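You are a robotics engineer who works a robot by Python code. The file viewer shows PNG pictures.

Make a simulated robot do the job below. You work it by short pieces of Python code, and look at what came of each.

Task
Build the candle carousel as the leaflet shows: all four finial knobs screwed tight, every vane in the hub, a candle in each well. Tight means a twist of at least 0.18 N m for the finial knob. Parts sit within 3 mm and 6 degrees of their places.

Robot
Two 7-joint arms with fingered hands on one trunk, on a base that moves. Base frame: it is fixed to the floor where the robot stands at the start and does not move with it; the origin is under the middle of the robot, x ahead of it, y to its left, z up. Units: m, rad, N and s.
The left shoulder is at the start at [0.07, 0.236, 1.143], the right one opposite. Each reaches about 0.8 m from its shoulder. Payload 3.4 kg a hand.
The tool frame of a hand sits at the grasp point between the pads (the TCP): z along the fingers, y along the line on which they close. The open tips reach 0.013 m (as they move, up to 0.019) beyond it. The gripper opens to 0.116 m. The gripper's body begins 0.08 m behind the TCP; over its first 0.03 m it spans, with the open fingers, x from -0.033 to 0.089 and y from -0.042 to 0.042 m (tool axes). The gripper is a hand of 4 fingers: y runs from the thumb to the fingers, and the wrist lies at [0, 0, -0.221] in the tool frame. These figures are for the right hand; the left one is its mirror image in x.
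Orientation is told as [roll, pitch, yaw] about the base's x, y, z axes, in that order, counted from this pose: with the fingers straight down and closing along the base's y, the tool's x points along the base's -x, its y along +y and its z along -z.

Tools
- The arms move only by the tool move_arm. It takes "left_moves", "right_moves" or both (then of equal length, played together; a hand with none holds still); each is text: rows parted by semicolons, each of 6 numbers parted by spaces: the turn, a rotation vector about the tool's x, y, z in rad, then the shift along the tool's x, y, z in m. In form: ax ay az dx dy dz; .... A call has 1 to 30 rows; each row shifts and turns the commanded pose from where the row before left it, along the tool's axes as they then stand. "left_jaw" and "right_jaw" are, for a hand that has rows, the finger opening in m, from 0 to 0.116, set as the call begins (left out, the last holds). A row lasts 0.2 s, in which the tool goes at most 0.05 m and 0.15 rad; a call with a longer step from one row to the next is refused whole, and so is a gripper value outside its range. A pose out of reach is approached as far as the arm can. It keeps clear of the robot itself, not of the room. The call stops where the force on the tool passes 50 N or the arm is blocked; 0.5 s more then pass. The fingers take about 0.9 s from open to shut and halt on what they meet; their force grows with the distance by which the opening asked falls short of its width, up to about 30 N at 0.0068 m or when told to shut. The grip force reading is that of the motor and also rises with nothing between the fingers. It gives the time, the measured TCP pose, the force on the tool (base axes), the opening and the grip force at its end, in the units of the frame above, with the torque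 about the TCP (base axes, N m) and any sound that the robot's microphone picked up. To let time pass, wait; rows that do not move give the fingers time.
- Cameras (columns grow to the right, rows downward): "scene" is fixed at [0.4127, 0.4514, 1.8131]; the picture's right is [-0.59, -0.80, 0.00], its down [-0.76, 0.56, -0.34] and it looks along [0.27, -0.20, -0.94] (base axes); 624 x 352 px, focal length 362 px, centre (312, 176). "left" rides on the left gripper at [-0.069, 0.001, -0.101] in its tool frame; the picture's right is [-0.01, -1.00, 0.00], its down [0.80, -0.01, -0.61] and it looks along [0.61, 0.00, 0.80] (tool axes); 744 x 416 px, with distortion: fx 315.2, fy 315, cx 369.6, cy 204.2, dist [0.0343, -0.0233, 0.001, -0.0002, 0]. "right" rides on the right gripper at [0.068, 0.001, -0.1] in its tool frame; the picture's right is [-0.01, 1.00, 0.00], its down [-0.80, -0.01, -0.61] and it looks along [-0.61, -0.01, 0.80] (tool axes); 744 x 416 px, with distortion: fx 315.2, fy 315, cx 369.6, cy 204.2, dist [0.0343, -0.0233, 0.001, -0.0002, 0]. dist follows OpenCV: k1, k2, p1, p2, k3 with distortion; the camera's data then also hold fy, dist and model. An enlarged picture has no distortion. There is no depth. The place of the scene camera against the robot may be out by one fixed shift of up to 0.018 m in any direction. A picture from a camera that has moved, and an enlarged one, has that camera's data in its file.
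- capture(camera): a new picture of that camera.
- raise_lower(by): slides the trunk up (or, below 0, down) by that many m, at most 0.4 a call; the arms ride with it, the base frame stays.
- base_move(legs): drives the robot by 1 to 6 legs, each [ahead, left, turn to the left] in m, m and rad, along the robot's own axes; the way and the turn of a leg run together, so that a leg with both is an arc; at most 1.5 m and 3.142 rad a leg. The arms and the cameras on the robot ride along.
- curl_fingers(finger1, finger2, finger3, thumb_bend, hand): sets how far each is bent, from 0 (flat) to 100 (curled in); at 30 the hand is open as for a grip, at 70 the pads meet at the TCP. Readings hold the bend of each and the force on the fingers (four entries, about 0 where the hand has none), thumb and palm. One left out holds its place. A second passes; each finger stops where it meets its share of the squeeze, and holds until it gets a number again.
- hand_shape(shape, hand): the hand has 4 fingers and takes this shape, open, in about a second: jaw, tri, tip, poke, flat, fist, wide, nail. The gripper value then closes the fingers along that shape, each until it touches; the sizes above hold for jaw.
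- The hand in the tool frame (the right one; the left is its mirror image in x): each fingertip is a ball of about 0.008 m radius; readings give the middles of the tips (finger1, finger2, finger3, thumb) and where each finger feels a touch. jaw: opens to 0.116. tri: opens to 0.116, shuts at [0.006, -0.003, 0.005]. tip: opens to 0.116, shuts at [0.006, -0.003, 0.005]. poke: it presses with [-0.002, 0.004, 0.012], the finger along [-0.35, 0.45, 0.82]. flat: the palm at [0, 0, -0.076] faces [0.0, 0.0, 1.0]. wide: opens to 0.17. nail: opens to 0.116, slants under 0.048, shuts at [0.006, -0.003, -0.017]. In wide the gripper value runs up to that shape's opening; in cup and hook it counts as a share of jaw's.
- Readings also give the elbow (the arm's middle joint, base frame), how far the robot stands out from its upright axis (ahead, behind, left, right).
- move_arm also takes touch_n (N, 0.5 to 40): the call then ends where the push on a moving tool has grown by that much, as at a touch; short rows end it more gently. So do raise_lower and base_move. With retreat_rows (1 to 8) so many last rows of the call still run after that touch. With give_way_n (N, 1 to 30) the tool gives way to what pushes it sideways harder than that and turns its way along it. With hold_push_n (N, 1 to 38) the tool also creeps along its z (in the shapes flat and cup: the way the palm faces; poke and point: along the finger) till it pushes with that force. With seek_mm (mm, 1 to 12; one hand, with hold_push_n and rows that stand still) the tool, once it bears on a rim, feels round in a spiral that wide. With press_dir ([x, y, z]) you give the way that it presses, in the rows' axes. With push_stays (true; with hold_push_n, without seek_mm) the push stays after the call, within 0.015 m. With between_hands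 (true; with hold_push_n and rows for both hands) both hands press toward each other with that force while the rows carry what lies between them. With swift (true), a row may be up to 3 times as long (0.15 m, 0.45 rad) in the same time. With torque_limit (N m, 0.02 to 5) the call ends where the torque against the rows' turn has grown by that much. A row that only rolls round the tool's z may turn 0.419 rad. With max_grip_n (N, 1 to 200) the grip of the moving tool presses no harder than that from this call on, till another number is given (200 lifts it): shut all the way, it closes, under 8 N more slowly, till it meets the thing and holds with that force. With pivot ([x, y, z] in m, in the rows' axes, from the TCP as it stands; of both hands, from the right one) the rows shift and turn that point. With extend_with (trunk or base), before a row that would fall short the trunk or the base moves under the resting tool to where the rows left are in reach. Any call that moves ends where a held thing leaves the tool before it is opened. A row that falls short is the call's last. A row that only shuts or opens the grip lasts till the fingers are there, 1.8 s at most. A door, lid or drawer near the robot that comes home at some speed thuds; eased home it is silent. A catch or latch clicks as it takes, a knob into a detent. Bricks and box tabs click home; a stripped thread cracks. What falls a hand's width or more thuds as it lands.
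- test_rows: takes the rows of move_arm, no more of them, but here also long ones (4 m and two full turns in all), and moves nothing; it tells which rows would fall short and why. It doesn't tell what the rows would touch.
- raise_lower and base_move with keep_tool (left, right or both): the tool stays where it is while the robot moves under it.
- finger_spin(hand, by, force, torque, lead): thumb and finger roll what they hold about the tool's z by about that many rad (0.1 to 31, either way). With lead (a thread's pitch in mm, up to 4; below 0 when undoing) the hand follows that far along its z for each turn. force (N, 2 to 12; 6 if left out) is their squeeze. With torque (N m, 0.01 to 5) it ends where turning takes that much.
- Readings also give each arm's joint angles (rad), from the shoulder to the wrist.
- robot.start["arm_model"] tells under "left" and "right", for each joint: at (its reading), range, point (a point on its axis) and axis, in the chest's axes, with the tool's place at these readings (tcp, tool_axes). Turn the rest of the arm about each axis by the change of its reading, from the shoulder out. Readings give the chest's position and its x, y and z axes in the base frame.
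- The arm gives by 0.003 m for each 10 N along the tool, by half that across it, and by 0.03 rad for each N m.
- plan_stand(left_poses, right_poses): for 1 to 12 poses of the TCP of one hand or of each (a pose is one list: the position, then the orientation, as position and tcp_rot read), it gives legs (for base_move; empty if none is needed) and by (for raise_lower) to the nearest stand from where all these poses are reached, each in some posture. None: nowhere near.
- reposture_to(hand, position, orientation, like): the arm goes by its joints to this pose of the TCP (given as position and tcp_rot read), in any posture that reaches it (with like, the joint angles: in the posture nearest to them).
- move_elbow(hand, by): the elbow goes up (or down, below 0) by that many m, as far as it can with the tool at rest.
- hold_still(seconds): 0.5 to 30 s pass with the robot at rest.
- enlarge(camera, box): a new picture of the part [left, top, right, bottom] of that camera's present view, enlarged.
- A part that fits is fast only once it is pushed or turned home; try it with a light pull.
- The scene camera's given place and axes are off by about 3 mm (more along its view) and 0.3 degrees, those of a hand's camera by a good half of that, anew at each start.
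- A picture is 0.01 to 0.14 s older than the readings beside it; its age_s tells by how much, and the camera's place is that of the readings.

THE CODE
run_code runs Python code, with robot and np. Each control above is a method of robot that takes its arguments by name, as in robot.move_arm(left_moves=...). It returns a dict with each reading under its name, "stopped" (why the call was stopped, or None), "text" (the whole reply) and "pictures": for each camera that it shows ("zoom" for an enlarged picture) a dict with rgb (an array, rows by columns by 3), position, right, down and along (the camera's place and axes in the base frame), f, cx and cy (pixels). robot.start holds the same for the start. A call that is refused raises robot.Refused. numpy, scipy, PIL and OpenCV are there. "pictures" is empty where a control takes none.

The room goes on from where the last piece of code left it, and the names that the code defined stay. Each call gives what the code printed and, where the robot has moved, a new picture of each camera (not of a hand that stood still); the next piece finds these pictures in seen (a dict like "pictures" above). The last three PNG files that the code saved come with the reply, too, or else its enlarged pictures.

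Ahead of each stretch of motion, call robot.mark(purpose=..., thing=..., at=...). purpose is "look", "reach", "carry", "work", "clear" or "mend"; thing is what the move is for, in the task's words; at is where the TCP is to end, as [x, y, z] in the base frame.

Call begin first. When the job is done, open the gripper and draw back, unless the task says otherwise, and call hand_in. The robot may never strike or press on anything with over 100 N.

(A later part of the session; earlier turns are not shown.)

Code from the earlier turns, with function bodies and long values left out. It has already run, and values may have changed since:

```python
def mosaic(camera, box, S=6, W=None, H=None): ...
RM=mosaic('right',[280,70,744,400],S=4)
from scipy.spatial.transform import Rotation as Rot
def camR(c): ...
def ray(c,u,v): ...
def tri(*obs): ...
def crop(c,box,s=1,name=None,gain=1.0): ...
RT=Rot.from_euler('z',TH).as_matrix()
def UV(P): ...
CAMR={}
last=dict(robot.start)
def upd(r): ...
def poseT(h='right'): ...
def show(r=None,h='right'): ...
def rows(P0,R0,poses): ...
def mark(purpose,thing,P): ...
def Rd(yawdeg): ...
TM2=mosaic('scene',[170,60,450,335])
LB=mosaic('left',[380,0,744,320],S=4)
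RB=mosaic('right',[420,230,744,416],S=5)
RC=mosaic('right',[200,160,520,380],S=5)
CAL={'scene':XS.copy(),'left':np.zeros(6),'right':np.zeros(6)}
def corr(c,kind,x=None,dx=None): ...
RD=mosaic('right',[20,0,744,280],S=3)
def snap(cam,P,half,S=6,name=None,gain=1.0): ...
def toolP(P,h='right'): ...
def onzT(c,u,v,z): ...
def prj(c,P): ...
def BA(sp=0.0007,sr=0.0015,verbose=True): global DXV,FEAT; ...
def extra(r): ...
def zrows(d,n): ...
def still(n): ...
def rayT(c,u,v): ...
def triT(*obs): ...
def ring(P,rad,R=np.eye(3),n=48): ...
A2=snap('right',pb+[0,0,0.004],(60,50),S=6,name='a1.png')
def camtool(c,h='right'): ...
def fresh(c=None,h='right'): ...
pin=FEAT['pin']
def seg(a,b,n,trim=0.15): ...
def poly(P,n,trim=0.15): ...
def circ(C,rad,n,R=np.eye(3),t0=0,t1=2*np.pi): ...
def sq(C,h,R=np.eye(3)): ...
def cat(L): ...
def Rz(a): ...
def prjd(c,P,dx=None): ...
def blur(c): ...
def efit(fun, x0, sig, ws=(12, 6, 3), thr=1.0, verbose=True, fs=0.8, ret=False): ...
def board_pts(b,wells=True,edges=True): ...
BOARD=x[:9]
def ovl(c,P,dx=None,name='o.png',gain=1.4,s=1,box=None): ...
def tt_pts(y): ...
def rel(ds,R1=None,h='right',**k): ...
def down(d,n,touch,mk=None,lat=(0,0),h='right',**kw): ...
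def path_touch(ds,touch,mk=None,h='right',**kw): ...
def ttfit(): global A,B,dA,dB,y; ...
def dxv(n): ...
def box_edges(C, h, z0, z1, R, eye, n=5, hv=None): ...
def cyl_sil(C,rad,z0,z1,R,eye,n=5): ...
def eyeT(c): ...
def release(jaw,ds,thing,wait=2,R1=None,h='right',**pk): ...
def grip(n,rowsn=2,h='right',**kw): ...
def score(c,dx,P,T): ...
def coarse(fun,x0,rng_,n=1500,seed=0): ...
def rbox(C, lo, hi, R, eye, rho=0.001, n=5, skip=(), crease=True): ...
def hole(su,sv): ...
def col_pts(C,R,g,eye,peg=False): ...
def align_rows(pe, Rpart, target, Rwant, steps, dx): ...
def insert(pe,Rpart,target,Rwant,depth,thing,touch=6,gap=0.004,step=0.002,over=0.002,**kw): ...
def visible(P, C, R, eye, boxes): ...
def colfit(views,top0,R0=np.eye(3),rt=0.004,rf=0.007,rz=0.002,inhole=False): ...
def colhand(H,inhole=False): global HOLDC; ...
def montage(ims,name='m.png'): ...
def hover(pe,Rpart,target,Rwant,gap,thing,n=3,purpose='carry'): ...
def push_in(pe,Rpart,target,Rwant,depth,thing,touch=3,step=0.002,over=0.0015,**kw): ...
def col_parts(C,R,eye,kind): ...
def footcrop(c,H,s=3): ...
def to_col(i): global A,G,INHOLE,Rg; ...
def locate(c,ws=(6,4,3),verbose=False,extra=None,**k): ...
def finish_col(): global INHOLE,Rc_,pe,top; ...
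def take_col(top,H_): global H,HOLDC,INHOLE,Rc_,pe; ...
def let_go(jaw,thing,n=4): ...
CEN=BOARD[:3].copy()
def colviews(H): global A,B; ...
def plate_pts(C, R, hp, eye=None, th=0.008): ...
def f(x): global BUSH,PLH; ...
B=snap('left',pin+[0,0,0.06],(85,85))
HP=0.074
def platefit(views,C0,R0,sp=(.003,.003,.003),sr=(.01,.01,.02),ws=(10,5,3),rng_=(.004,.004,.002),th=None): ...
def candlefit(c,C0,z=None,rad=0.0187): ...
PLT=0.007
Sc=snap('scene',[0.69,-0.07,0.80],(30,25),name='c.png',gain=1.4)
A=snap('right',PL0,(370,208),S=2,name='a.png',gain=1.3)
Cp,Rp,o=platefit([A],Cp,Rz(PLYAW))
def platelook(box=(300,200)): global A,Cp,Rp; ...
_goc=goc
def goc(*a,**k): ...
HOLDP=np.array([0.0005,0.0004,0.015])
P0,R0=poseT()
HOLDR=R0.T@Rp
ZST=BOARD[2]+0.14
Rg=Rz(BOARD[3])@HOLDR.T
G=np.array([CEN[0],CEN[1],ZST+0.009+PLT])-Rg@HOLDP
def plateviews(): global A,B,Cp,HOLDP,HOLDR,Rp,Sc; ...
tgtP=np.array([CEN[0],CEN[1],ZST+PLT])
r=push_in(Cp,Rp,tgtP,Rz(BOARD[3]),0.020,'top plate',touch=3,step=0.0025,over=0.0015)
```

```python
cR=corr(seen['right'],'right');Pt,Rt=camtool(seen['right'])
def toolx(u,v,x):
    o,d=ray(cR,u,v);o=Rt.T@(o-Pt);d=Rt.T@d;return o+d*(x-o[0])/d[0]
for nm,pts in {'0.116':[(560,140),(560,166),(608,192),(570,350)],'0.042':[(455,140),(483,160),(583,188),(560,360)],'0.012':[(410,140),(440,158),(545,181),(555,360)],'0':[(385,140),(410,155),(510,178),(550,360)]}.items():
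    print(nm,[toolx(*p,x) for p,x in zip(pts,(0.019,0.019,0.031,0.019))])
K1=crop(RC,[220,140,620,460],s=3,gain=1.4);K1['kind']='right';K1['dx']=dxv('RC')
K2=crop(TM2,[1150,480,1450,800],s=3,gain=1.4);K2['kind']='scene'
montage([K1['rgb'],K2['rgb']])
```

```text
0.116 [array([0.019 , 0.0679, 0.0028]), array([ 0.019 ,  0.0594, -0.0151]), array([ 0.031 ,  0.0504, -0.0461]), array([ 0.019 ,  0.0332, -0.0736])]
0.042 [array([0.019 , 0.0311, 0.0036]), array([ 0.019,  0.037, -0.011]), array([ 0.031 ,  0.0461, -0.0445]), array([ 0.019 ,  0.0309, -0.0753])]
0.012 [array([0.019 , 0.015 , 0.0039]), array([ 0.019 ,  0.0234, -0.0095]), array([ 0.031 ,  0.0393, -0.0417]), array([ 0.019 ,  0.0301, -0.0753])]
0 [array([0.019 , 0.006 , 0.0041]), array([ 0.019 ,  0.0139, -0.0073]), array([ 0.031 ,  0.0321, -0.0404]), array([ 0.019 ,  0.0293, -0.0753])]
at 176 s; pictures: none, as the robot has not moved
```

View /workdir/runs/start0/m.png

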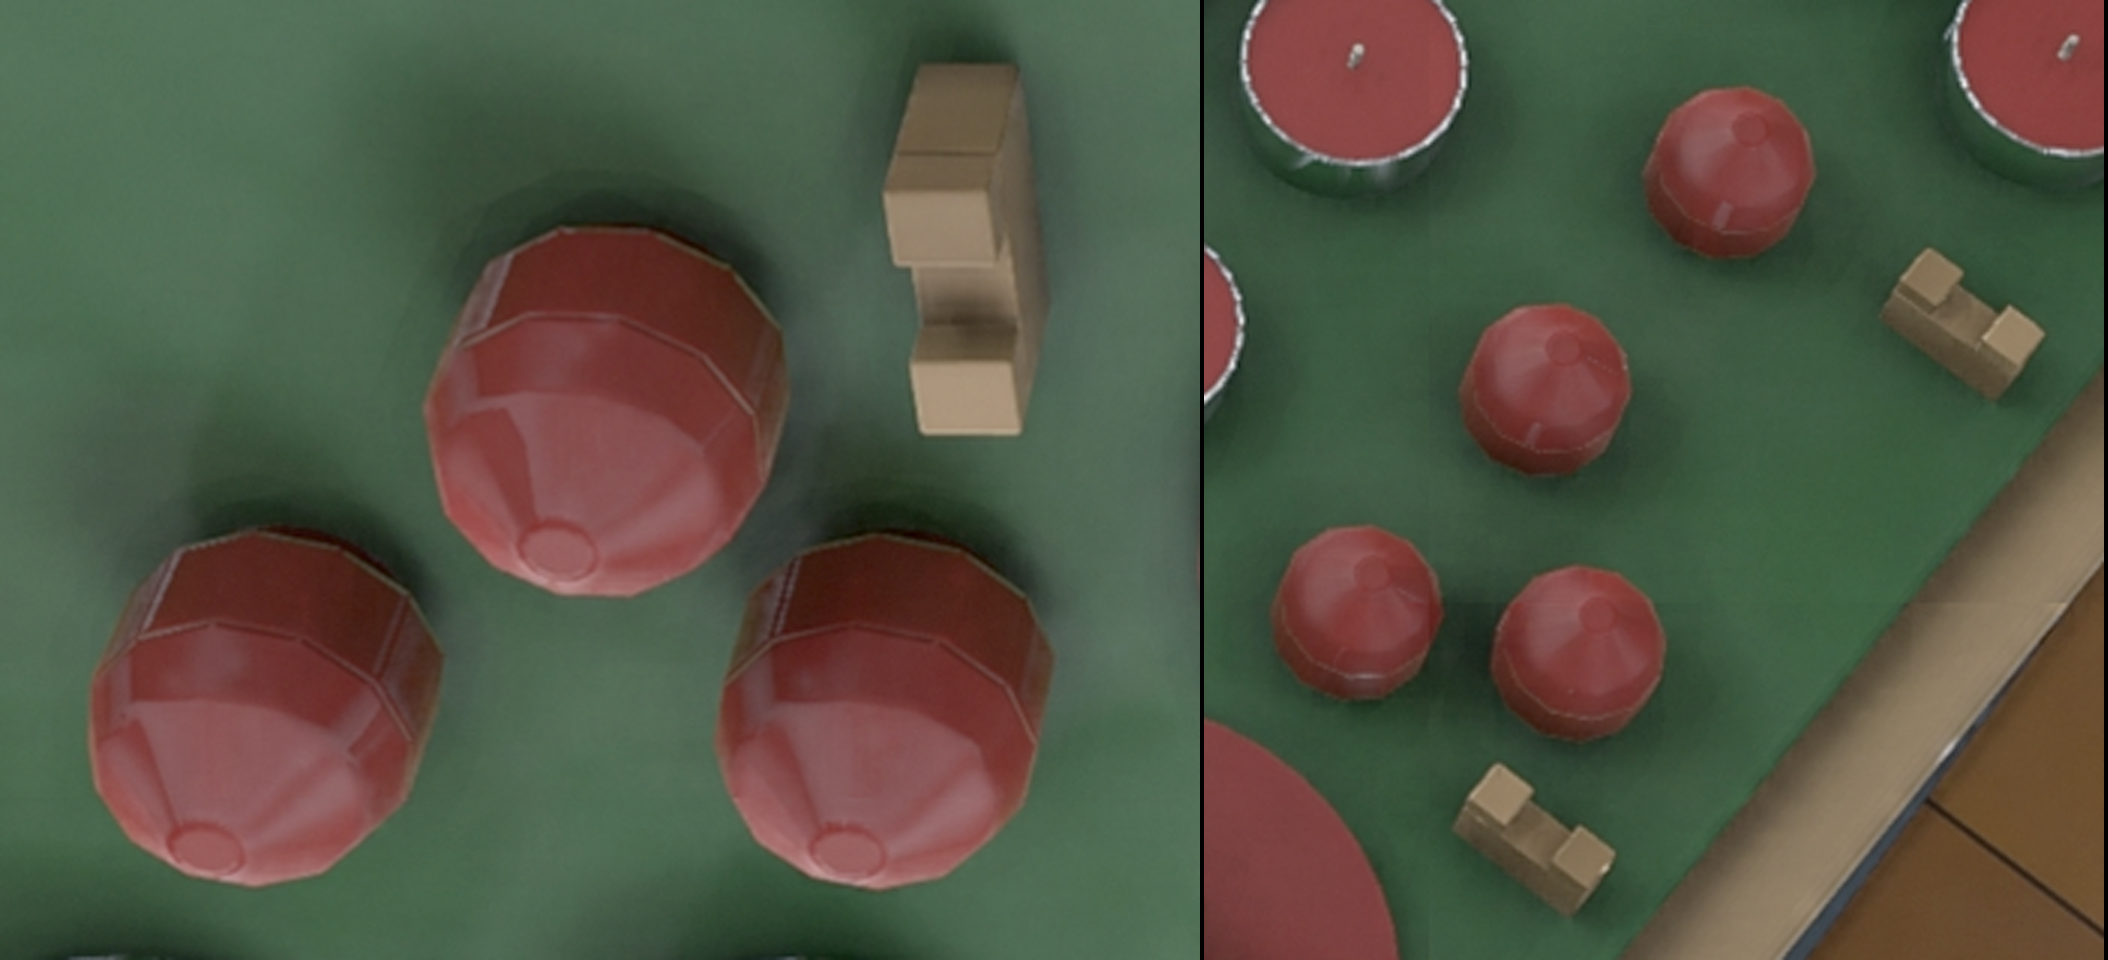

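```python
from scipy.spatial import ConvexHull
CALR_OLD=CAL['right']+[0.001,0,0,0,0,0]
def tri2(*obs):
    P,e=tri(*[(corr(c,c['kind'],dx=None if c.get('dx') is None else np.r_[RT@c['dx'][:3],RT@c['dx'][3:]]),u+.5,v+.5) for c,u,v in obs]);return UV(P),e
def fixold(c,dx):
    # older views were fitted with the former camera offset: keep their pose
    Rt=camR(c)@CAMR['right'].T;c['dx']=np.array(dx)+np.r_[RT.T@Rt@[0.001,0,0],0,0,0]
for c,n in((RC,'RC'),(RD,'RD'),(RM,'RM'),(RB,'RB'),(K1,'RC')): fixold(c,dxv(n))
LB['dx']=dxv('LB')
KT={'k2':tri2((K1,558,550),(K2,1597-1204,614)),'k3':tri2((K1,206,850),(K2,1563-1204,347)),'k1':tri2((K1,848,852),(K2,1372-1204,572))};print(KT)
print('cradle',tri2((K1,967,397),(K2,1500-1204,796)),tri2((K1,944,226),(K2,1584-1204,858)))
zt=np.mean([v[0][2] for v in KT.values()])
KN={k:np.r_[v[0][:2],zt] for k,v in KT.items()};KN['k4']=onzT(K2,1750-1204,128,zt);print(KN)
def knob_pts(top,R,prof,eye,n=40,inner=True):
    # prof: rows (radius, depth below the top)
    t=np.linspace(0,2*np.pi,n,endpoint=False)
    V=np.vstack([np.stack([r*np.cos(t),r*np.sin(t),-d+0*t],1) for r,d in prof])@R.T+top
    a=(top-eye)/np.linalg.norm(top-eye);b=np.cross(a,[0.3,0.5,0.1]);b/=np.linalg.norm(b);c=np.cross(a,b)
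    q=V-eye;uv=np.stack([q@b,q@c],1)/(q@a)[:,None];h=ConvexHull(uv).vertices
    m=uv[h].mean(0);ang=np.arctan2(*(uv[h]-m).T[::-1]);i=np.argsort(ang);h=h[i];ang=ang[i]
    s=np.linspace(-np.pi,np.pi,56,endpoint=False);U=uv[h]-m;P=[];T=[]
    for w in s:
        j=np.searchsorted(ang,w)%len(h);p0,p1=U[j-1],U[j];d=np.array([np.cos(w),np.sin(w)]);e=p1-p0
        k=-(p0[0]*d[1]-p0[1]*d[0])/(e[0]*d[1]-e[1]*d[0]);P.append(V[h[j-1]]+(V[h[j]]-V[h[j-1]])*k);T.append((V[h[j]]-V[h[j-1]])/np.linalg.norm(V[h[j]]-V[h[j-1]]))
    L=[(np.array(P),np.array(T)),circ(top,prof[-1][0],12,R)]
    if inner:
        e=R.T@(eye-top);az=np.arctan2(e[1],e[0]);L.append(circ(top-R@[0,0,prof[1][1]],prof[1][0],14,R,az-1.2,az+1.2))
    return cat(L)
def f(x):
    prof=[(x[0],x[1]),(x[0],x[2]),(x[3],x[4]),(0.003,0)];o=[]
    for c,ks in((RC,('k1','k2','k3')),(RD,('k1','k3','k4')),(RM,('k1','k2','k3','k4')),(TM2,('k1','k2','k3','k4'))):
        o.append((c,c.get('dx'),*cat([knob_pts(KN[k]+np.r_[x[6+2*(int(k[1])-1):8+2*(int(k[1])-1)],x[5]],np.eye(3),prof,eyeT(c)) for k in ks])))
    return o
x,sd=efit(f,np.r_[0.0135,0.026,0.015,0.011,0.008,np.zeros(9)],[.001,.003,.003,.002,.003]+[.001]*9,ws=(8,5,3),ret=True);print(x,sd)
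PROF=[(x[0],x[1]),(x[0],x[2]),(x[3],x[4]),(0.003,0)]
o=f(x)
for k in KN: KN[k]=KN[k]+np.r_[x[6+2*(int(k[1])-1):8+2*(int(k[1])-1)],x[5]]
print(KN)
montage([ovl(RC,o[0][2],o[0][1],None,box=[220,140,620,460],s=2.5),ovl(RM,o[2][2],o[2][1],None,box=[480,290,900,540],s=2.5)])
```

```text
{'k2': (array([ 0.5889, -0.0701,  0.8174]), [0.0001, 0.0001]), 'k3': (array([ 0.6211, -0.1042,  0.8175]), [0.0002, 0.0002]), 'k1': (array([ 0.6212, -0.0522,  0.8175]), [0.0002, 0.0002])}
cradle (array([ 0.5831, -0.0396,  0.8057]), [0.0001, 0.0001]) (array([ 0.5663, -0.0396,  0.8059]), [0.0001, 0.0001])
{'k2': array([ 0.5889, -0.0701,  0.8175]), 'k3': array([ 0.6211, -0.1042,  0.8175]), 'k1': array([ 0.6212, -0.0522,  0.8175]), 'k4': array([ 0.6209, -0.1564,  0.8175])}
efit n 1137 inl 880 med 0.48
[ 0.0133  0.0246  0.0141  0.0112  0.0083  0.001  -0.0001  0.0001 -0.0001  0.0001 -0.0002  0.0001  0.      0.0003] [0.     0.0002 0.0001 0.0002 0.0003 0.0001 0.0001 0.0001 0.0001 0.0001 0.0001 0.0001 0.0001 0.0001]
{'k2': array([ 0.5888, -0.07  ,  0.8184]), 'k3': array([ 0.6209, -0.1041,  0.8184]), 'k1': array([ 0.6211, -0.0521,  0.8184]), 'k4': array([ 0.6209, -0.1561,  0.8184])}
at 176 s; pictures: none, as the robot has not moved
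```

View /workdir/runs/start0/m.png

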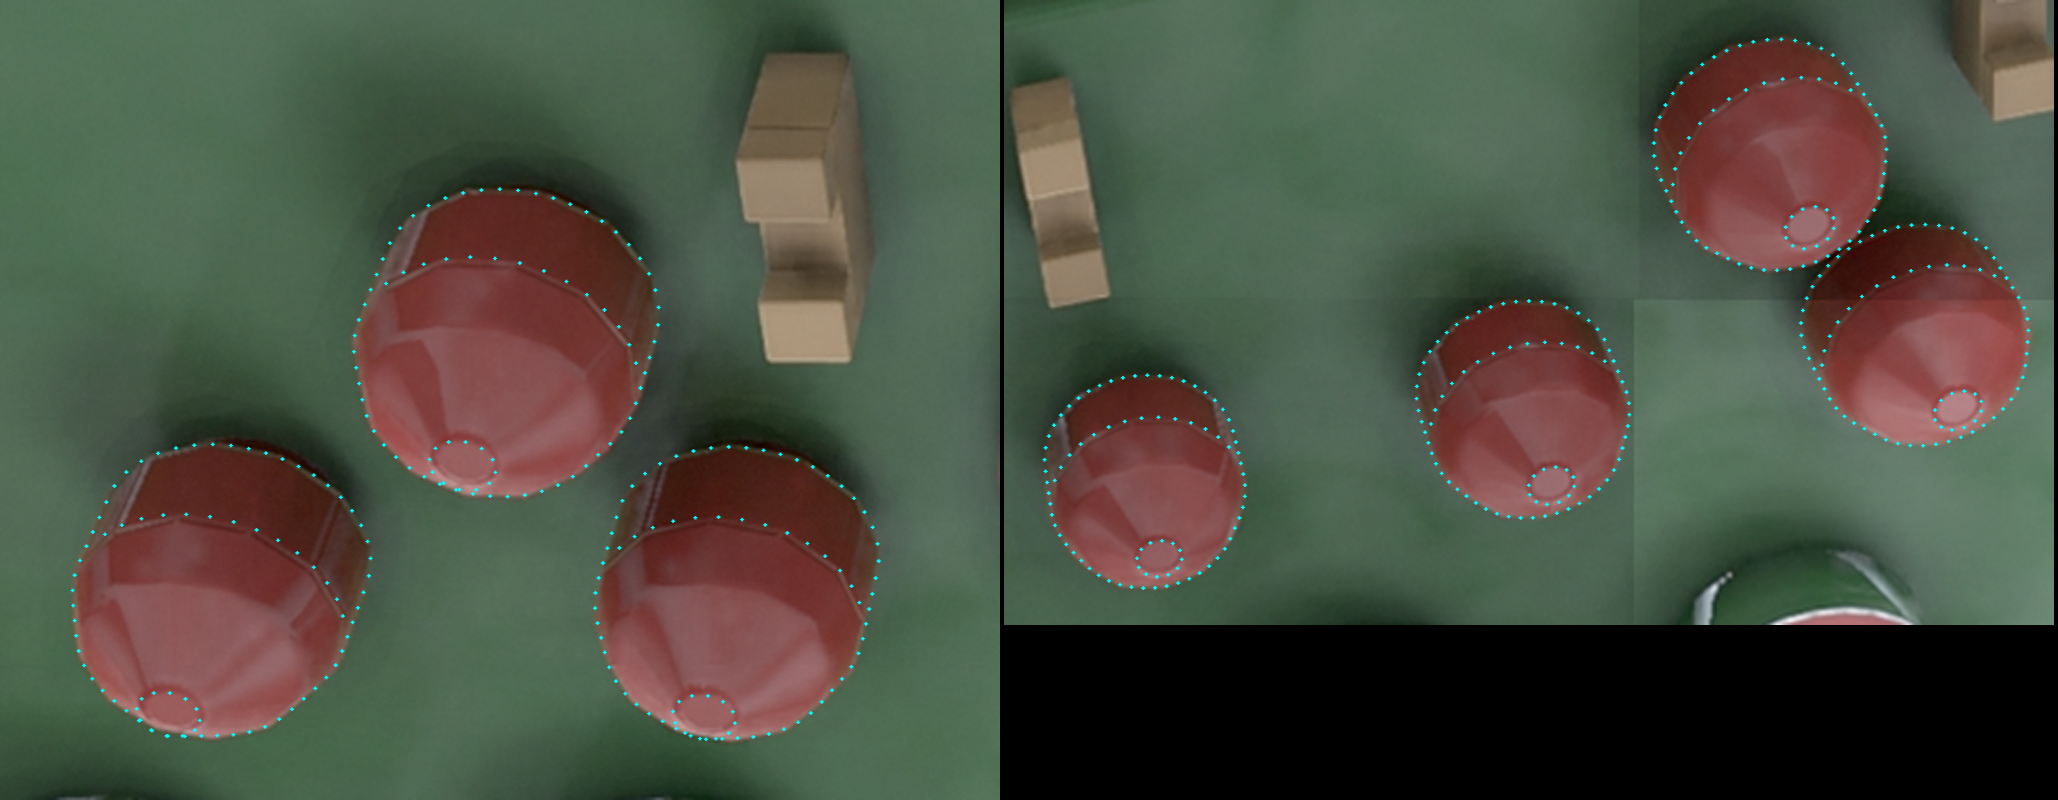

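```python
def hand_spheres(op,body=True):
    y=op/2+0.008
    y1=np.interp(y,[0.004,0.015,0.031,0.066],[0.012,0.0234,0.037,0.0594]);z1=np.interp(y,[0.004,0.015,0.031,0.066],[-0.0073,-0.0095,-0.011,-0.015])
    y2=np.interp(y,[0.004,0.015,0.031,0.066],[0.031,0.0393,0.0461,0.0504]);z2=np.interp(y,[0.004,0.015,0.031,0.066],[-0.040,-0.042,-0.0445,-0.046])
    S=[]
    for sx in(1,-1):
        for sy in(1,-1):
            J=np.array([[0.019,y,0.004,0.008],[0.019,y1,z1,0.0085],[0.019,y2,z2,0.0115],[0.019,0.031,-0.075,0.0125]])
            for a,b,n in((0,1,4),(1,2,7),(2,3,6)):
                for t in np.linspace(0,1,n,endpoint=False): S.append((J[a]+(J[b]-J[a])*t)*[sx,sy,1,1])
            S.append(np.array([0.019,y2,z2,0.0135])*[sx,sy,1,1])
            d=np.array([y-y1,0.004-z1]);d/=np.linalg.norm(d);dn=np.array([d[1],-d[0]])
            for dx in(-0.0045,0.0045):
                q=np.array([y,0.004])+d*0.0045+dn*0.0075;S.append(np.array([0.019+dx,q[0],q[1],0.001])*[sx,sy,1,1])
    if body:
        for z in np.arange(-0.092,-0.19,-0.012):
            for x in(-0.018,0,0.018):
                for yy in(-0.028,0,0.028): S.append([x,yy,z,0.017])
        for t in np.linspace(0,1,5): S.append([0.035+0.037*t,0,-0.135+0.03*t,0.010])
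        for yy in(-0.006,0.006): S.append([0.075,yy,-0.108,0.018])
        S.append([0,0,-0.215,0.06])
    return np.array(S)
def sd_cyl(C,r,h):
    def f(P):
        q=np.stack([np.linalg.norm(P[:,:2]-C[:2],axis=1)-r,abs(P[:,2]-C[2]-h/2)-h/2],1);return np.linalg.norm(np.maximum(q,0),axis=1)+np.minimum(q.max(1),0)
    return f
def sd_box(C,h,R=np.eye(3)):
    def f(P):
        q=abs((P-C)@R)-h;return np.linalg.norm(np.maximum(q,0),axis=1)+np.minimum(q.max(1),0)
    return f
def sd_knob(top):
    fs=[sd_cyl(top-[0,0,0.03],0.0135,0.016),sd_cyl(top-[0,0,0.03],0.0115,0.022),sd_cyl(top-[0,0,0.03],0.007,0.027),sd_cyl(top-[0,0,0.03],0.003,0.03)]
    return lambda P:np.min([f(P) for f in fs],axis=0)
def clear(P,R,op,obs,body=True):
    S=hand_spheres(op,body);Q=P+S[:,:3]@R.T
    d={k:(f(Q)-S[:,3]).min() for k,f in obs.items()};k=min(d,key=d.get);return round(d[k],4),k
MAT=0.7888
Sc0=snap('scene',[0.64,-0.12,0.8],(55,55));Sc0['dx']=None
CAND={}
for k,p0 in dict(c1=FEAT['c1'],c2=FEAT['c2'],c3=FEAT['c3'],c4=np.array([0.673,-0.066,0.8043])).items(): CAND[k]=np.r_[p0[:2],MAT]
OBS={k:sd_knob(v) for k,v in KN.items()};OBS.update({k:sd_cyl(v,0.0195,0.016) for k,v in CAND.items()})
OBS['restA']=sd_box(np.array([0.5747,-0.0396,0.797]),[0.0125,0.004,0.009]);OBS['restB']=sd_box(np.array([0.5747,-0.1596,0.797]),[0.0125,0.004,0.009])
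gone=[]
for k in('k4','k3','k1','k2'):
    gone.append(k);ob={a:b for a,b in OBS.items() if a not in gone}
    res_=[(clear(np.r_[KN[k][:2],MAT+0.0145],Rd(y),0.014,ob,False),y) for y in range(0,180,5)];res_.sort(key=lambda a:-a[0][0]);print(k,res_[:6])
ob={a:b for a,b in OBS.items() if a not in('k4','k3','k2')}
res_=[(clear(np.r_[KN['k2'][:2],MAT+0.0145],Rd(y),0.014,ob,False),y) for y in range(0,180,5)];res_.sort(key=lambda a:-a[0][0]);print('k2 first',res_[:6])
```

```text
k4 [((np.float64(0.008), 'c2'), 90), ((np.float64(0.0068), 'c2'), 95), ((np.float64(0.0066), 'restB'), 175), ((np.float64(0.0061), 'c2'), 0), ((np.float64(0.0061), 'c2'), 100), ((np.float64(0.006), 'restB'), 85)]
k3 [((np.float64(0.0052), 'k1'), 120), ((np.float64(0.0042), 'k1'), 125), ((np.float64(0.0039), 'k2'), 55), ((np.float64(0.0039), 'k2'), 115), ((np.float64(0.0034), 'k1'), 50), ((np.float64(0.0033), 'k1'), 130)]
k1 [((np.float64(-0.0007), 'c4'), 25), ((np.float64(-0.0007), 'c4'), 125), ((np.float64(-0.0009), 'c4'), 30), ((np.float64(-0.001), 'restA'), 115), ((np.float64(-0.001), 'restA'), 120), ((np.float64(-0.0011), 'restA'), 35)]
k2 [((np.float64(0.0043), 'restA'), 20), ((np.float64(0.004), 'restA'), 105), ((np.float64(0.0026), 'restA'), 15), ((np.float64(0.0023), 'restA'), 100), ((np.float64(0.0021), 'restA'), 25), ((np.float64(0.0019), 'restA'), 110)]
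k2 first [((np.float64(0.0002), 'k1'), 25), ((np.float64(-0.0002), 'restA'), 30), ((np.float64(-0.0002), 'restA'), 115), ((np.float64(-0.0011), 'k1'), 110), ((np.float64(-0.0018), 'k1'), 20), ((np.float64(-0.0023), 'restA'), 35)]
at 176 s; pictures: 924_zoom.png, 925_zoom.png, 926_zoom.png
```

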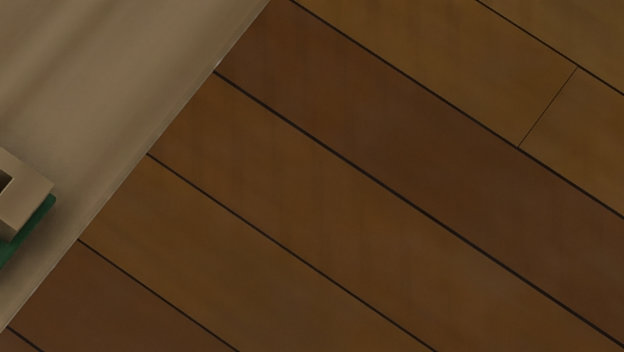

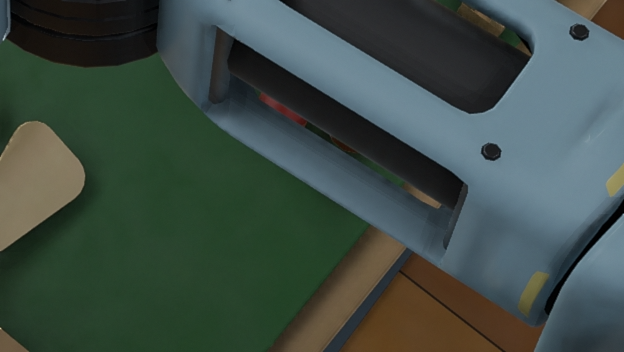

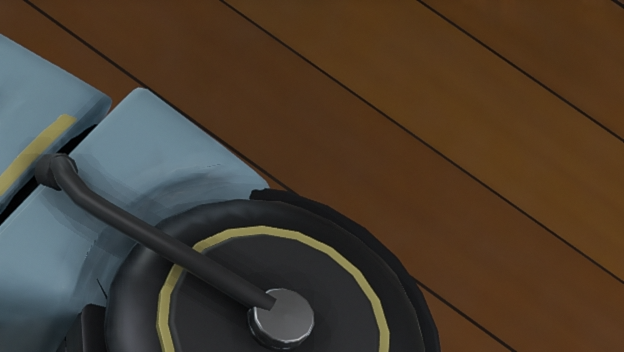

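```python
P0,R0=poseT();mark('clear','top plate',P0)
r=upd(robot.move_arm(right_moves=rows(P0,R0,[(P0+[-0.0004,0.0008,0],R0)]*4),right_jaw=0.03));show()
def knobfit(views,top0,R0=np.eye(3),sp=(.003,.003,.002),sr=(.002,.002,1e-4),rng_=(.005,.005,0,0,0,0),ws=(6,4,3),mask=None):
    base=[]
    for c in views:
        P,T=knob_pts(top0,R0,PROF,eyeT(c))
        if mask is not None: m=mask(c,P);P,T=P[m],T[m]
        base.append((c,P,T))
    mid=top0-R0@[0,0,0.019]
    def f(x):
        Rr=Rot.from_rotvec(x[3:]).as_matrix();return [(c,c.get('dx'),mid+x[:3]+(P-mid)@Rr.T,T@Rr.T) for c,P,T in base]
    x=coarse(f,np.zeros(6),rng_,n=900);x,sd=efit(f,x,list(sp)+list(sr),ws=ws,ret=True)
    R=Rot.from_rotvec(x[3:]).as_matrix()@R0;top=mid+x[:3]+R@[0,0,0.019]
    print('knob top',top,'tilt',np.degrees(Rot.from_matrix(R).as_rotvec()).round(1),'sd',sd[:5]);return top,R,f(x)
def to_knob(k,yaw,op,via):
    global A,Rg,ktop
    Rg=Rd(yaw);P0,R0=poseT();G=np.r_[KN[k][:2],MAT+0.052]
    r=goc([[P0[0],P0[1],0.995]]+via+[G+[0,0,0.03],G],Rg,jaw=op,rspan=(0.08,0.8),rad=[0.025]+[0.08]*len(via)+[0.025],mk=('reach','finial knob'))
    A=snap('right',KN[k]-[0,0,0.012],(60,55),S=6);fresh(A)
    ktop,R,o=knobfit([A],KN[k]);print('tool',toolP(ktop));montage([ovl(A,o[0][2],None,None)])
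r=rel([[0,0,0.03]],vmax=0.03,mk=('clear','top plate'))
to_knob('k4',180,0.018,[[0.70,0.1,0.98]])
```

```text
right uvz [0.7484 0.3652 0.9444] rpy [ -0.6   0.7 -90.3] w 0.0297 gf 0.0 F [-0.4 -0.  -0.4] M [0.01, 0.02, 0.02] ff [0.1, 0.0, 0.0, 0.0, 0.0, 0.0] q [ 1.43  0.09 -1.5   1.53 -1.7   1.61 -1.71] zc 1.1902 t 177.6 stop None
right uvz [0.7471 0.3648 0.9744] rpy [ -0.6   0.7 -90.3] w 0.0297 gf 0.2 F [-0.2 -0.8 -0.8] M [-0.03, -0.02, 0.01] ff [0.0, 0.0, 0.0, 0.0, 0.0, 0.1] q [ 1.48  0.09 -1.46  1.54 -1.66  1.66 -1.7 ] zc 1.1902 t 178.5 stop None
right uvz [ 0.6227 -0.1546  0.8402] rpy [  0.   -0.1 180. ] w 0.0171 gf 0.0 F [ 0.  -0.3  0.1] M [0.03, 0.01, 0.01] ff [0.0, 0.1, 0.0, 0.0, 0.0, 0.1] q [ 1.08  1.84 -1.61  2.12 -1.74  1.08 -1.26] zc 1.1904 t 183.8 stop None
efit n 65 inl 29 med 1.32
knob top [ 0.6196 -0.1552  0.8167] tilt [ 0. -0.  0.] sd [0.0001 0.     0.0003 0.0018 0.0019]
tool [-0.001   0.0019  0.0234]
at 184 s; pictures: scene, right, m.png
```

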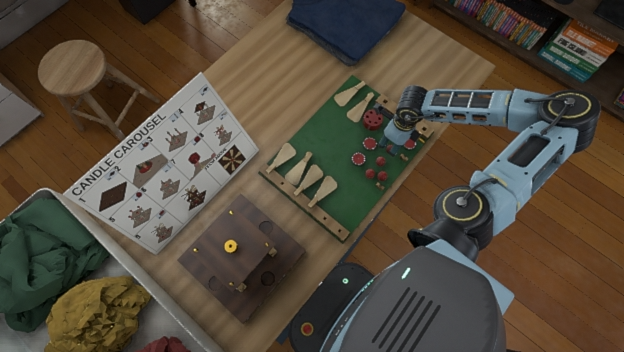

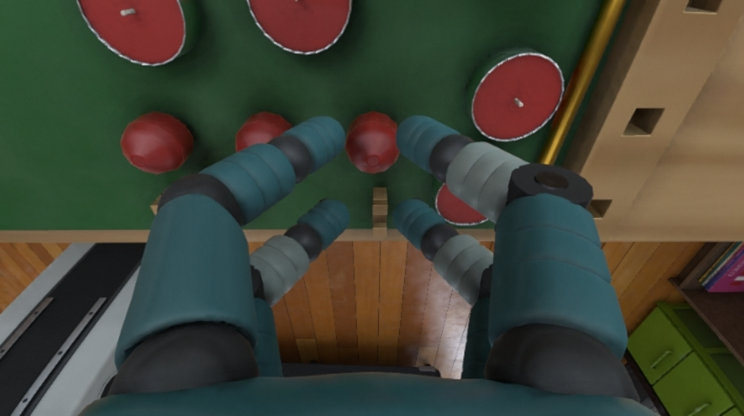

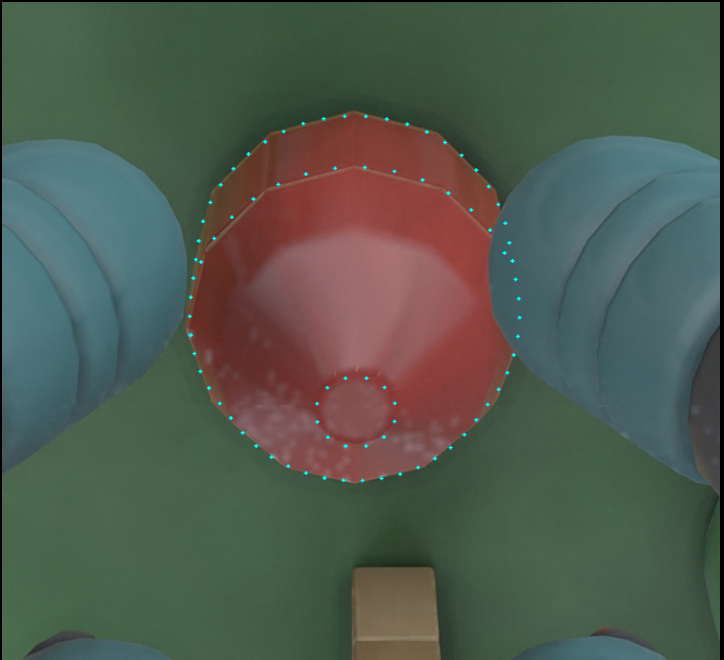

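```python
def take_knob():
    global A,ktop,kR,HOLDK
    P0,R0=poseT();t=toolP(ktop);d=R0@(t-[0,0,-0.0148])
    r=goc([P0+d*[1,1,0.3],P0+d],Rg,rad=0.008,vmax=0.012,mk=('reach','finial knob'))
    r=grip(7,rowsn=6)
    r=rel([[0,0,0.012]],vmax=0.006,mk=('carry','finial knob'))
    knoblook()
def knoblook(views=()):
    global A,ktop,kR,HOLDK
    P0,R0=poseT();A=snap('right',P0+R0@[0,0,-0.005],(62,58),S=6);fresh(A);P0,R0=poseT()
    montage([A['rgb']])
take_knob()
```

```text
right uvz [ 0.6204 -0.1569  0.8031] rpy [   0.    -0.1 -179.9] w 0.0171 gf 0.2 F [-0.1  0.2 -0.3] M [0.02, -0.03, 0.01] ff [0.0, 0.0, 0.0, 0.1, 0.1, 0.1] q [ 1.03  1.77 -1.66  2.05 -1.79  0.97 -1.24] zc 1.1904 t 185.3 stop None
right uvz [ 0.6214 -0.1566  0.8017] rpy [   0.    -0.1 -179.9] w 0.0 gf 6.4 F [-0.1  1.   0. ] M [0.02, -0.05, -0.01] ff [0.0, 4.2, 4.2, 0.0, 0.0, 0.1] q [ 1.03  1.77 -1.66  2.05 -1.79  0.97 -1.24] zc 1.1904 t 187.1 stop None
  >> right_mean force: [0.18, 0.12, 0.58]
  >> right_touch: [-, [-0.0127, 0.0017, 0.0036], [-0.0126, -0.0006, 0.0028], -]
[[0.0186, 0.0032, 0.0052], [-0.0188, 0.0024, 0.0033], [-0.019, -0.0026, 0.0032], [0.0196, -0.0023, 0.0037]]
right uvz [ 0.622  -0.1572  0.8157] rpy [  0.   0. 180.] w 0.0 gf 5.1 F [ 0.1  0.4 -0.4] M [-0.02, 0.01, -0.02] ff [0.1, 1.1, 1.4, 0.0, 0.0, 0.1] q [ 1.04  1.8  -1.64  2.07 -1.77  1.   -1.25] zc 1.1904 t 188.1 stop None
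  >> right_touch: [-, [-0.0122, 0.0019, 0.0016], [-0.0132, -0.0013, 0.0026], -]
at 188 s; pictures: scene, right, m.png
```

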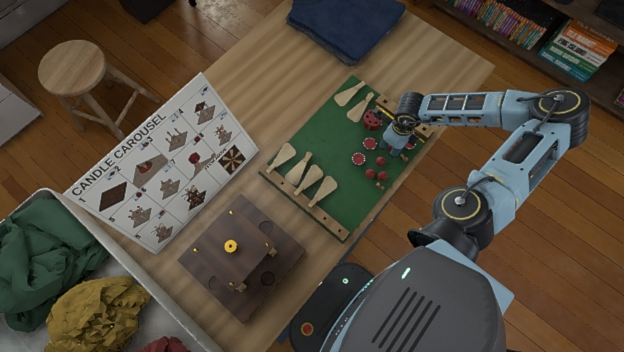

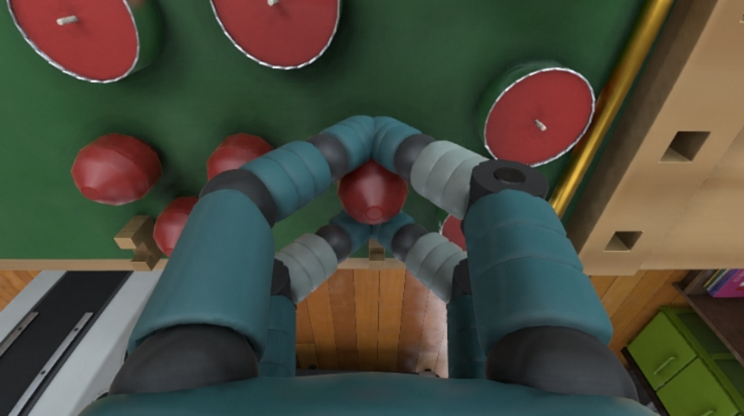

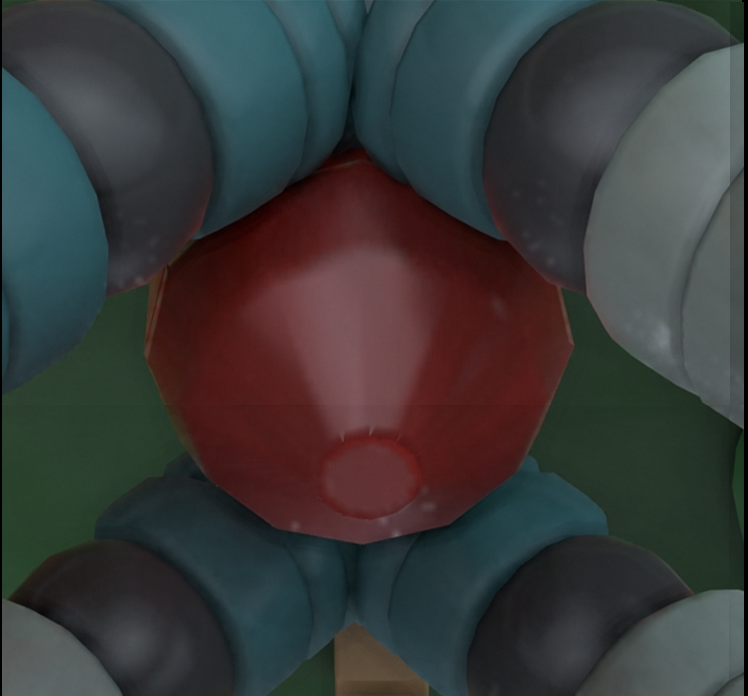

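```python
def hidden_by_hand(c,P,op=None,grow=0.0005):
    P0,R0=poseT();op=-0.008 if op is None else op
    S=hand_spheres(op,c['kind']!='right');dxa=A.get('dx');Q=P0+S[:,:3]@R0.T+(0 if dxa is None else dxa[:3]);e=eyeT(c)+(0 if c.get('dx') is None else c['dx'][:3])
    d=P-e;L=np.linalg.norm(d,axis=1);d=d/L[:,None];t=(Q-e)@d.T;dist=np.sqrt(np.maximum(((Q-e)**2).sum(1)[:,None]-t**2,0))
    return ((dist<S[:,3:4]+grow)&(t<L[None,:])).any(0)
PROF12=[(0.0135,0.0246),(0.0135,0.0141),(0.0114,0.0083),(0.003,0)]
def knob_pts(top,R,prof,eye,n=12,inner=True):
    t=np.linspace(0,2*np.pi,n,endpoint=False)
    V=np.vstack([np.stack([r*np.cos(t),r*np.sin(t),-d+0*t],1) for r,d in prof])@R.T+top
    a=(top-eye)/np.linalg.norm(top-eye);b=np.cross(a,[0.3,0.5,0.1]);b/=np.linalg.norm(b);c=np.cross(a,b)
    q=V-eye;uv=np.stack([q@b,q@c],1)/(q@a)[:,None];h=ConvexHull(uv).vertices
    L=[seg(V[h[i-1]],V[h[i]],4,0.2) for i in range(len(h))]+[circ(top,prof[-1][0],14,R)]
    e=R.T@(eye-top);az=np.arctan2(e[1],e[0])
    for i in range(n):
        if np.cos(t[i]+np.pi/n-az)>0.3: L.append(seg(V[n+i],V[n+(i+1)%n],3,0.2))
    return cat(L)
def knobfit(views,top0,R0=np.eye(3),sp=(.003,.003,.002),sr=(.002,.002,0.3),rng_=(.005,.005,0,0,0,0.27),ws=(6,4,3),op=None,hand=True,passes=1):
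    for k in range(passes+1):
        base=[]
        for c in views:
            P,T=knob_pts(top0,R0,PROF12,eyeT(c))
            if hand: m=~hidden_by_hand(c,P,op);P,T=P[m],T[m]
            if len(P)>3: base.append((c,P,T))
        mid=top0-R0@[0,0,0.019]
        def f(x):
            Rr=Rot.from_rotvec(x[3:]).as_matrix();return [(c,c.get('dx'),mid+x[:3]+(P-mid)@Rr.T,T@Rr.T) for c,P,T in base]
        x=coarse(f,np.zeros(6),rng_,n=2000) if k==0 else np.zeros(6)
        x,sd=efit(f,x,list(sp)+list(sr),ws=ws,ret=True,verbose=k==passes)
        R0=Rot.from_rotvec(x[3:]).as_matrix()@R0;top0=mid+x[:3]+R0@[0,0,0.019]
    print('knob top',top0,'axis',R0[:,2],'yaw',np.degrees(np.arctan2(R0[1,0],R0[0,0])).round(1),'sd',sd[:5]);return top0,R0,f(x)
P0,R0=poseT()
ktop,kR,o=knobfit([A],P0+R0@[0,0,-0.0148],sr=(.1,.1,.3),rng_=(.002,.003,.003,.12,.12,.27));print('tool',toolP(ktop),R0.T@kR[:,2])
montage([ovl(A,o[0][2],None,None)])
```

```text
efit n 42 inl 32 med 0.33
knob top [ 0.6222 -0.1572  0.8325] axis [ 0.0725 -0.0545  0.9959] yaw -0.1 sd [0.0004 0.     0.0005 0.005  0.0051]
tool [ 0.0027  0.0023 -0.0175] [ 0.0702  0.0537 -0.9961]
at 188 s; pictures: m.png
```

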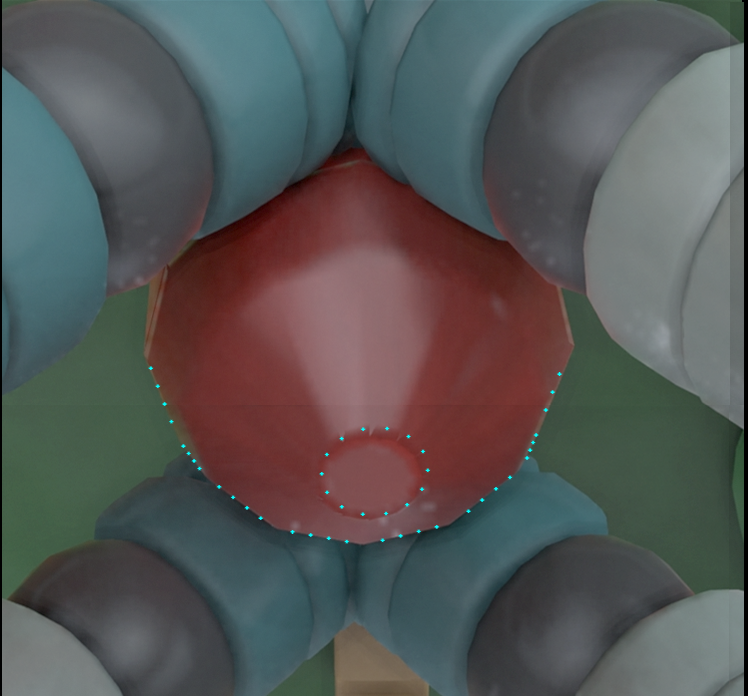

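```python
def stud(su,sv): return hole(su,sv)+[0,0,0.14]
KH=0.0297
def carry_knob(S,yaw):
    global Rg
    Rg=Rd(yaw);P0,R0=poseT();G=S+[0,0,0.010+KH-0.0155]
    r=goc([[P0[0]+0.01,P0[1]+0.01,0.88],[0.68,0.13,0.99],[G[0],G[1],0.99],G],Rg,rad=[0.04,0.08,0.018],rspan=(0.1,0.9),mk=('carry','finial knob'))
PLC=np.array([CEN[0],CEN[1],BOARD[2]+0.127])
def top_pts(): return cat([poly(sq(PLC,HP,Rz(BOARD[3])),24,0.03),circ(PLC+[0,0,0.018],0.014,24),circ(PLC+[0,0,0.018],0.0042,12)])
def locate2(c,ws=(6,4,3),hand=True,op=None,rng_=0.005,top=True):
    # the camera against the board and the fixed top plate; points hidden by the hand or the plate are left out
    P,T=board_pts(BOARD);e=eyeT(c);k=(PLC[2]-P[:,2])/(e[2]-P[:,2]);X=P+(e-P)*k[:,None];m=(abs(X[:,:2]-PLC[:2])>HP+0.003).any(1)
    P,T=P[m],T[m]
    if top: P,T=cat([(P,T),top_pts()])
    uv=prjd(c,P);Hh,Ww=c['rgb'].shape[:2];m=(uv[:,0]>-10)&(uv[:,1]>-10)&(uv[:,0]<Ww+10)&(uv[:,1]<Hh+10)&((P-e)@(RT.T@c['along'])>0.01)
    if hand: m&=~hidden_by_hand(c,P,op,0.002)
    P,T=P[m],T[m];Rc=RT.T@camR(c);best=[]
    d0=np.r_[coarse(lambda x:[(c,np.r_[x,0,0,0],P,T)],np.zeros(3),(rng_,rng_,0.003),n=1200),0,0,0]
    dx=efit(lambda x:[(c,x,P,T)],d0,[0.002]*3+[0.002]*3,ws=ws);c['dx']=dx;c['_P']=P;return dx
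def knobviews(S,op=None):
    global A,A2,B,ktop,kR,kbot,HOLDK,HOLDKR
    P0,R0=poseT();A=snap('right',P0+R0@[0,0,-0.005],(62,58),S=6);fresh(A);P0,R0=poseT()
    A2=mosaic('right',[60,0,684,380],S=2);A2['kind']='right';A['dx']=locate2(A2,op=op)
    B=snap('left',(S+PLC-[0,0,0.03])/2,(85,85));locate2(B,op=op)
    ktop,kR,o=knobfit([A,B],P0+R0@HOLDK+A['dx'][:3],R0@HOLDKR,sp=(.002,.002,.002),sr=(.1,.1,.3),rng_=(.002,.002,.002,.06,.06,.27),op=op)
    HOLDK=toolP(ktop-A['dx'][:3]);HOLDKR=R0.T@kR;kbot=ktop-kR@[0,0,KH]
    print('dA',A['dx'],'bottom - stud',kbot-S,'in tool',HOLDK,HOLDKR[:,2])
    m=prjd(B,kbot,B['dx'])[0].astype(int);box=[max(0,m[0]-110),max(0,m[1]-110),m[0]+110,m[1]+150]
    montage([ovl(A,o[0][2],A['dx'],None),ovl(B,np.vstack([o[1][2],S]),B['dx'],None,s=3,box=box)])
HOLDK=toolP(ktop);HOLDKR=R0.T@kR
SS=stud(-1,1);carry_knob(SS,202);knobviews(SS)
```

```text
right uvz [0.6912 0.4242 0.9659] rpy [  -0.2    0.3 -158.6] w 0.0 gf 4.8 F [-0.  -1.   0.8] M [0.04, -0.01, 0.0] ff [0.0, 0.0, 0.0, 0.0, 0.0, 0.1] q [ 1.47 -0.1  -1.48  1.52 -1.68  1.66 -0.34] zc 1.1877 t 193.4 stop None
efit n 68 inl 49 med 0.62
efit n 171 inl 81 med 1.07
efit n 95 inl 54 med 0.79
knob top [0.6913 0.4238 0.9827] axis [ 0.0909 -0.0018  0.9959] yaw 20.7 sd [0.0001 0.0001 0.0001 0.0043 0.0039]
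dA [-0.0001  0.0002 -0.0014 -0.002   0.0009  0.001 ] bottom - stud [ 0.0018 -0.002   0.0107] in tool [ 0.0012  0.0022 -0.0181] [ 0.0873  0.033  -0.9956]
at 193 s; pictures: scene, right, m.png
```

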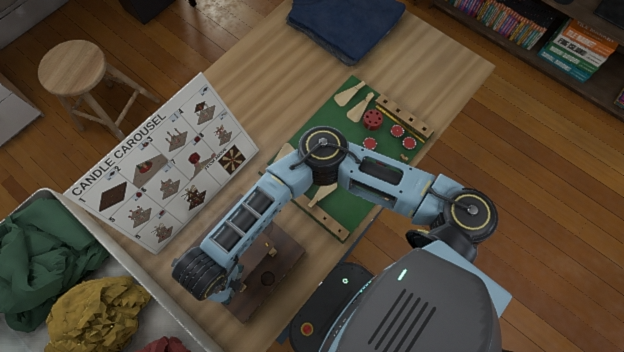

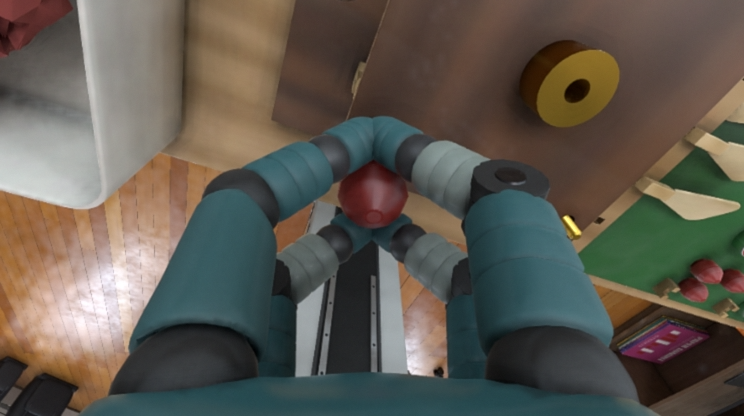

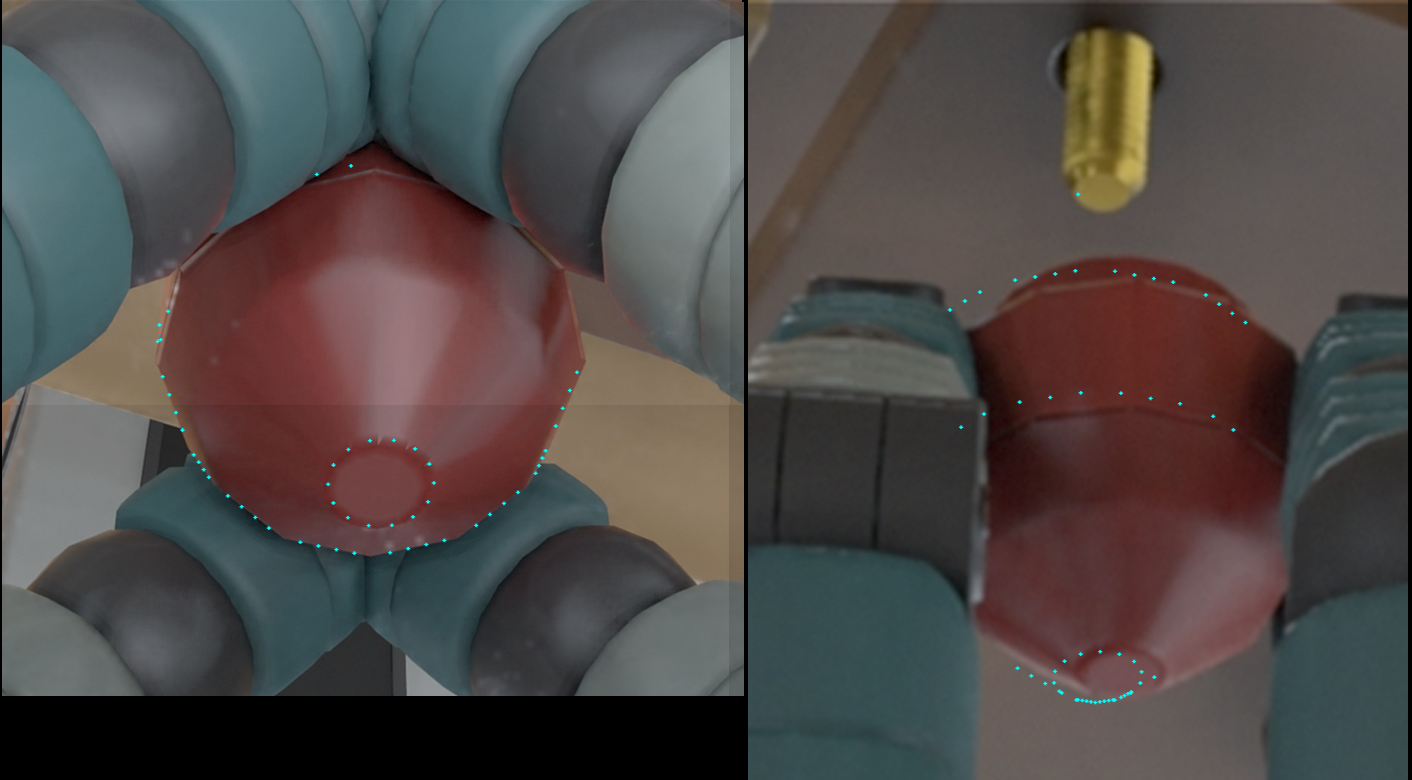

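```python
B=snap('left',PLC-[0,0,0.05],(95,95));locate2(B,top=False);print(B['dx'])
Sc=snap('scene',pin+[0,0,0.03],(70,70));locate2(Sc,top=False,hand=False);print(Sc['dx'])
def f(x):
    R=Rz(BOARD[3]+x[3]);o=[]
    for c in(B,Sc):
        P,T=plate_pts(PLC+x[:3],R,HP,eyeT(c) if c is B else None,PLT);m=~hidden_by_hand(c,plate_pts(PLC,Rz(BOARD[3]),HP,eyeT(c) if c is B else None,PLT)[0],None,0.002);o.append((c,c['dx'],P[m],T[m]))
    return o
x=coarse(f,np.zeros(4),(.003,.003,.001,0.01),n=600);x,sd=efit(f,x,[.002,.002,.001,.02],ws=(5,3),ret=True);print(x,sd)
o=f(x);SP=np.array([stud(a,b)+x[:3]*[1,1,0] for a in(1,-1) for b in(1,-1)])
montage([ovl(B,np.vstack([o[0][2],B['_P'],SP]),B['dx'],None),ovl(Sc,np.vstack([o[1][2],Sc['_P'],SP]),Sc['dx'],None)])
```

```text
efit n 133 inl 98 med 0.37
[-0.0014 -0.0002  0.0011  0.0013 -0.0014 -0.0005]
efit n 139 inl 71 med 0.92
[ 0.0014 -0.     -0.0052 -0.      0.0004 -0.0012]
efit n 188 inl 110 med 0.87
[ 0.0001 -0.0007  0.0013  0.0023] [0.0001 0.0002 0.0002 0.0011]
at 193 s; pictures: m.png
```

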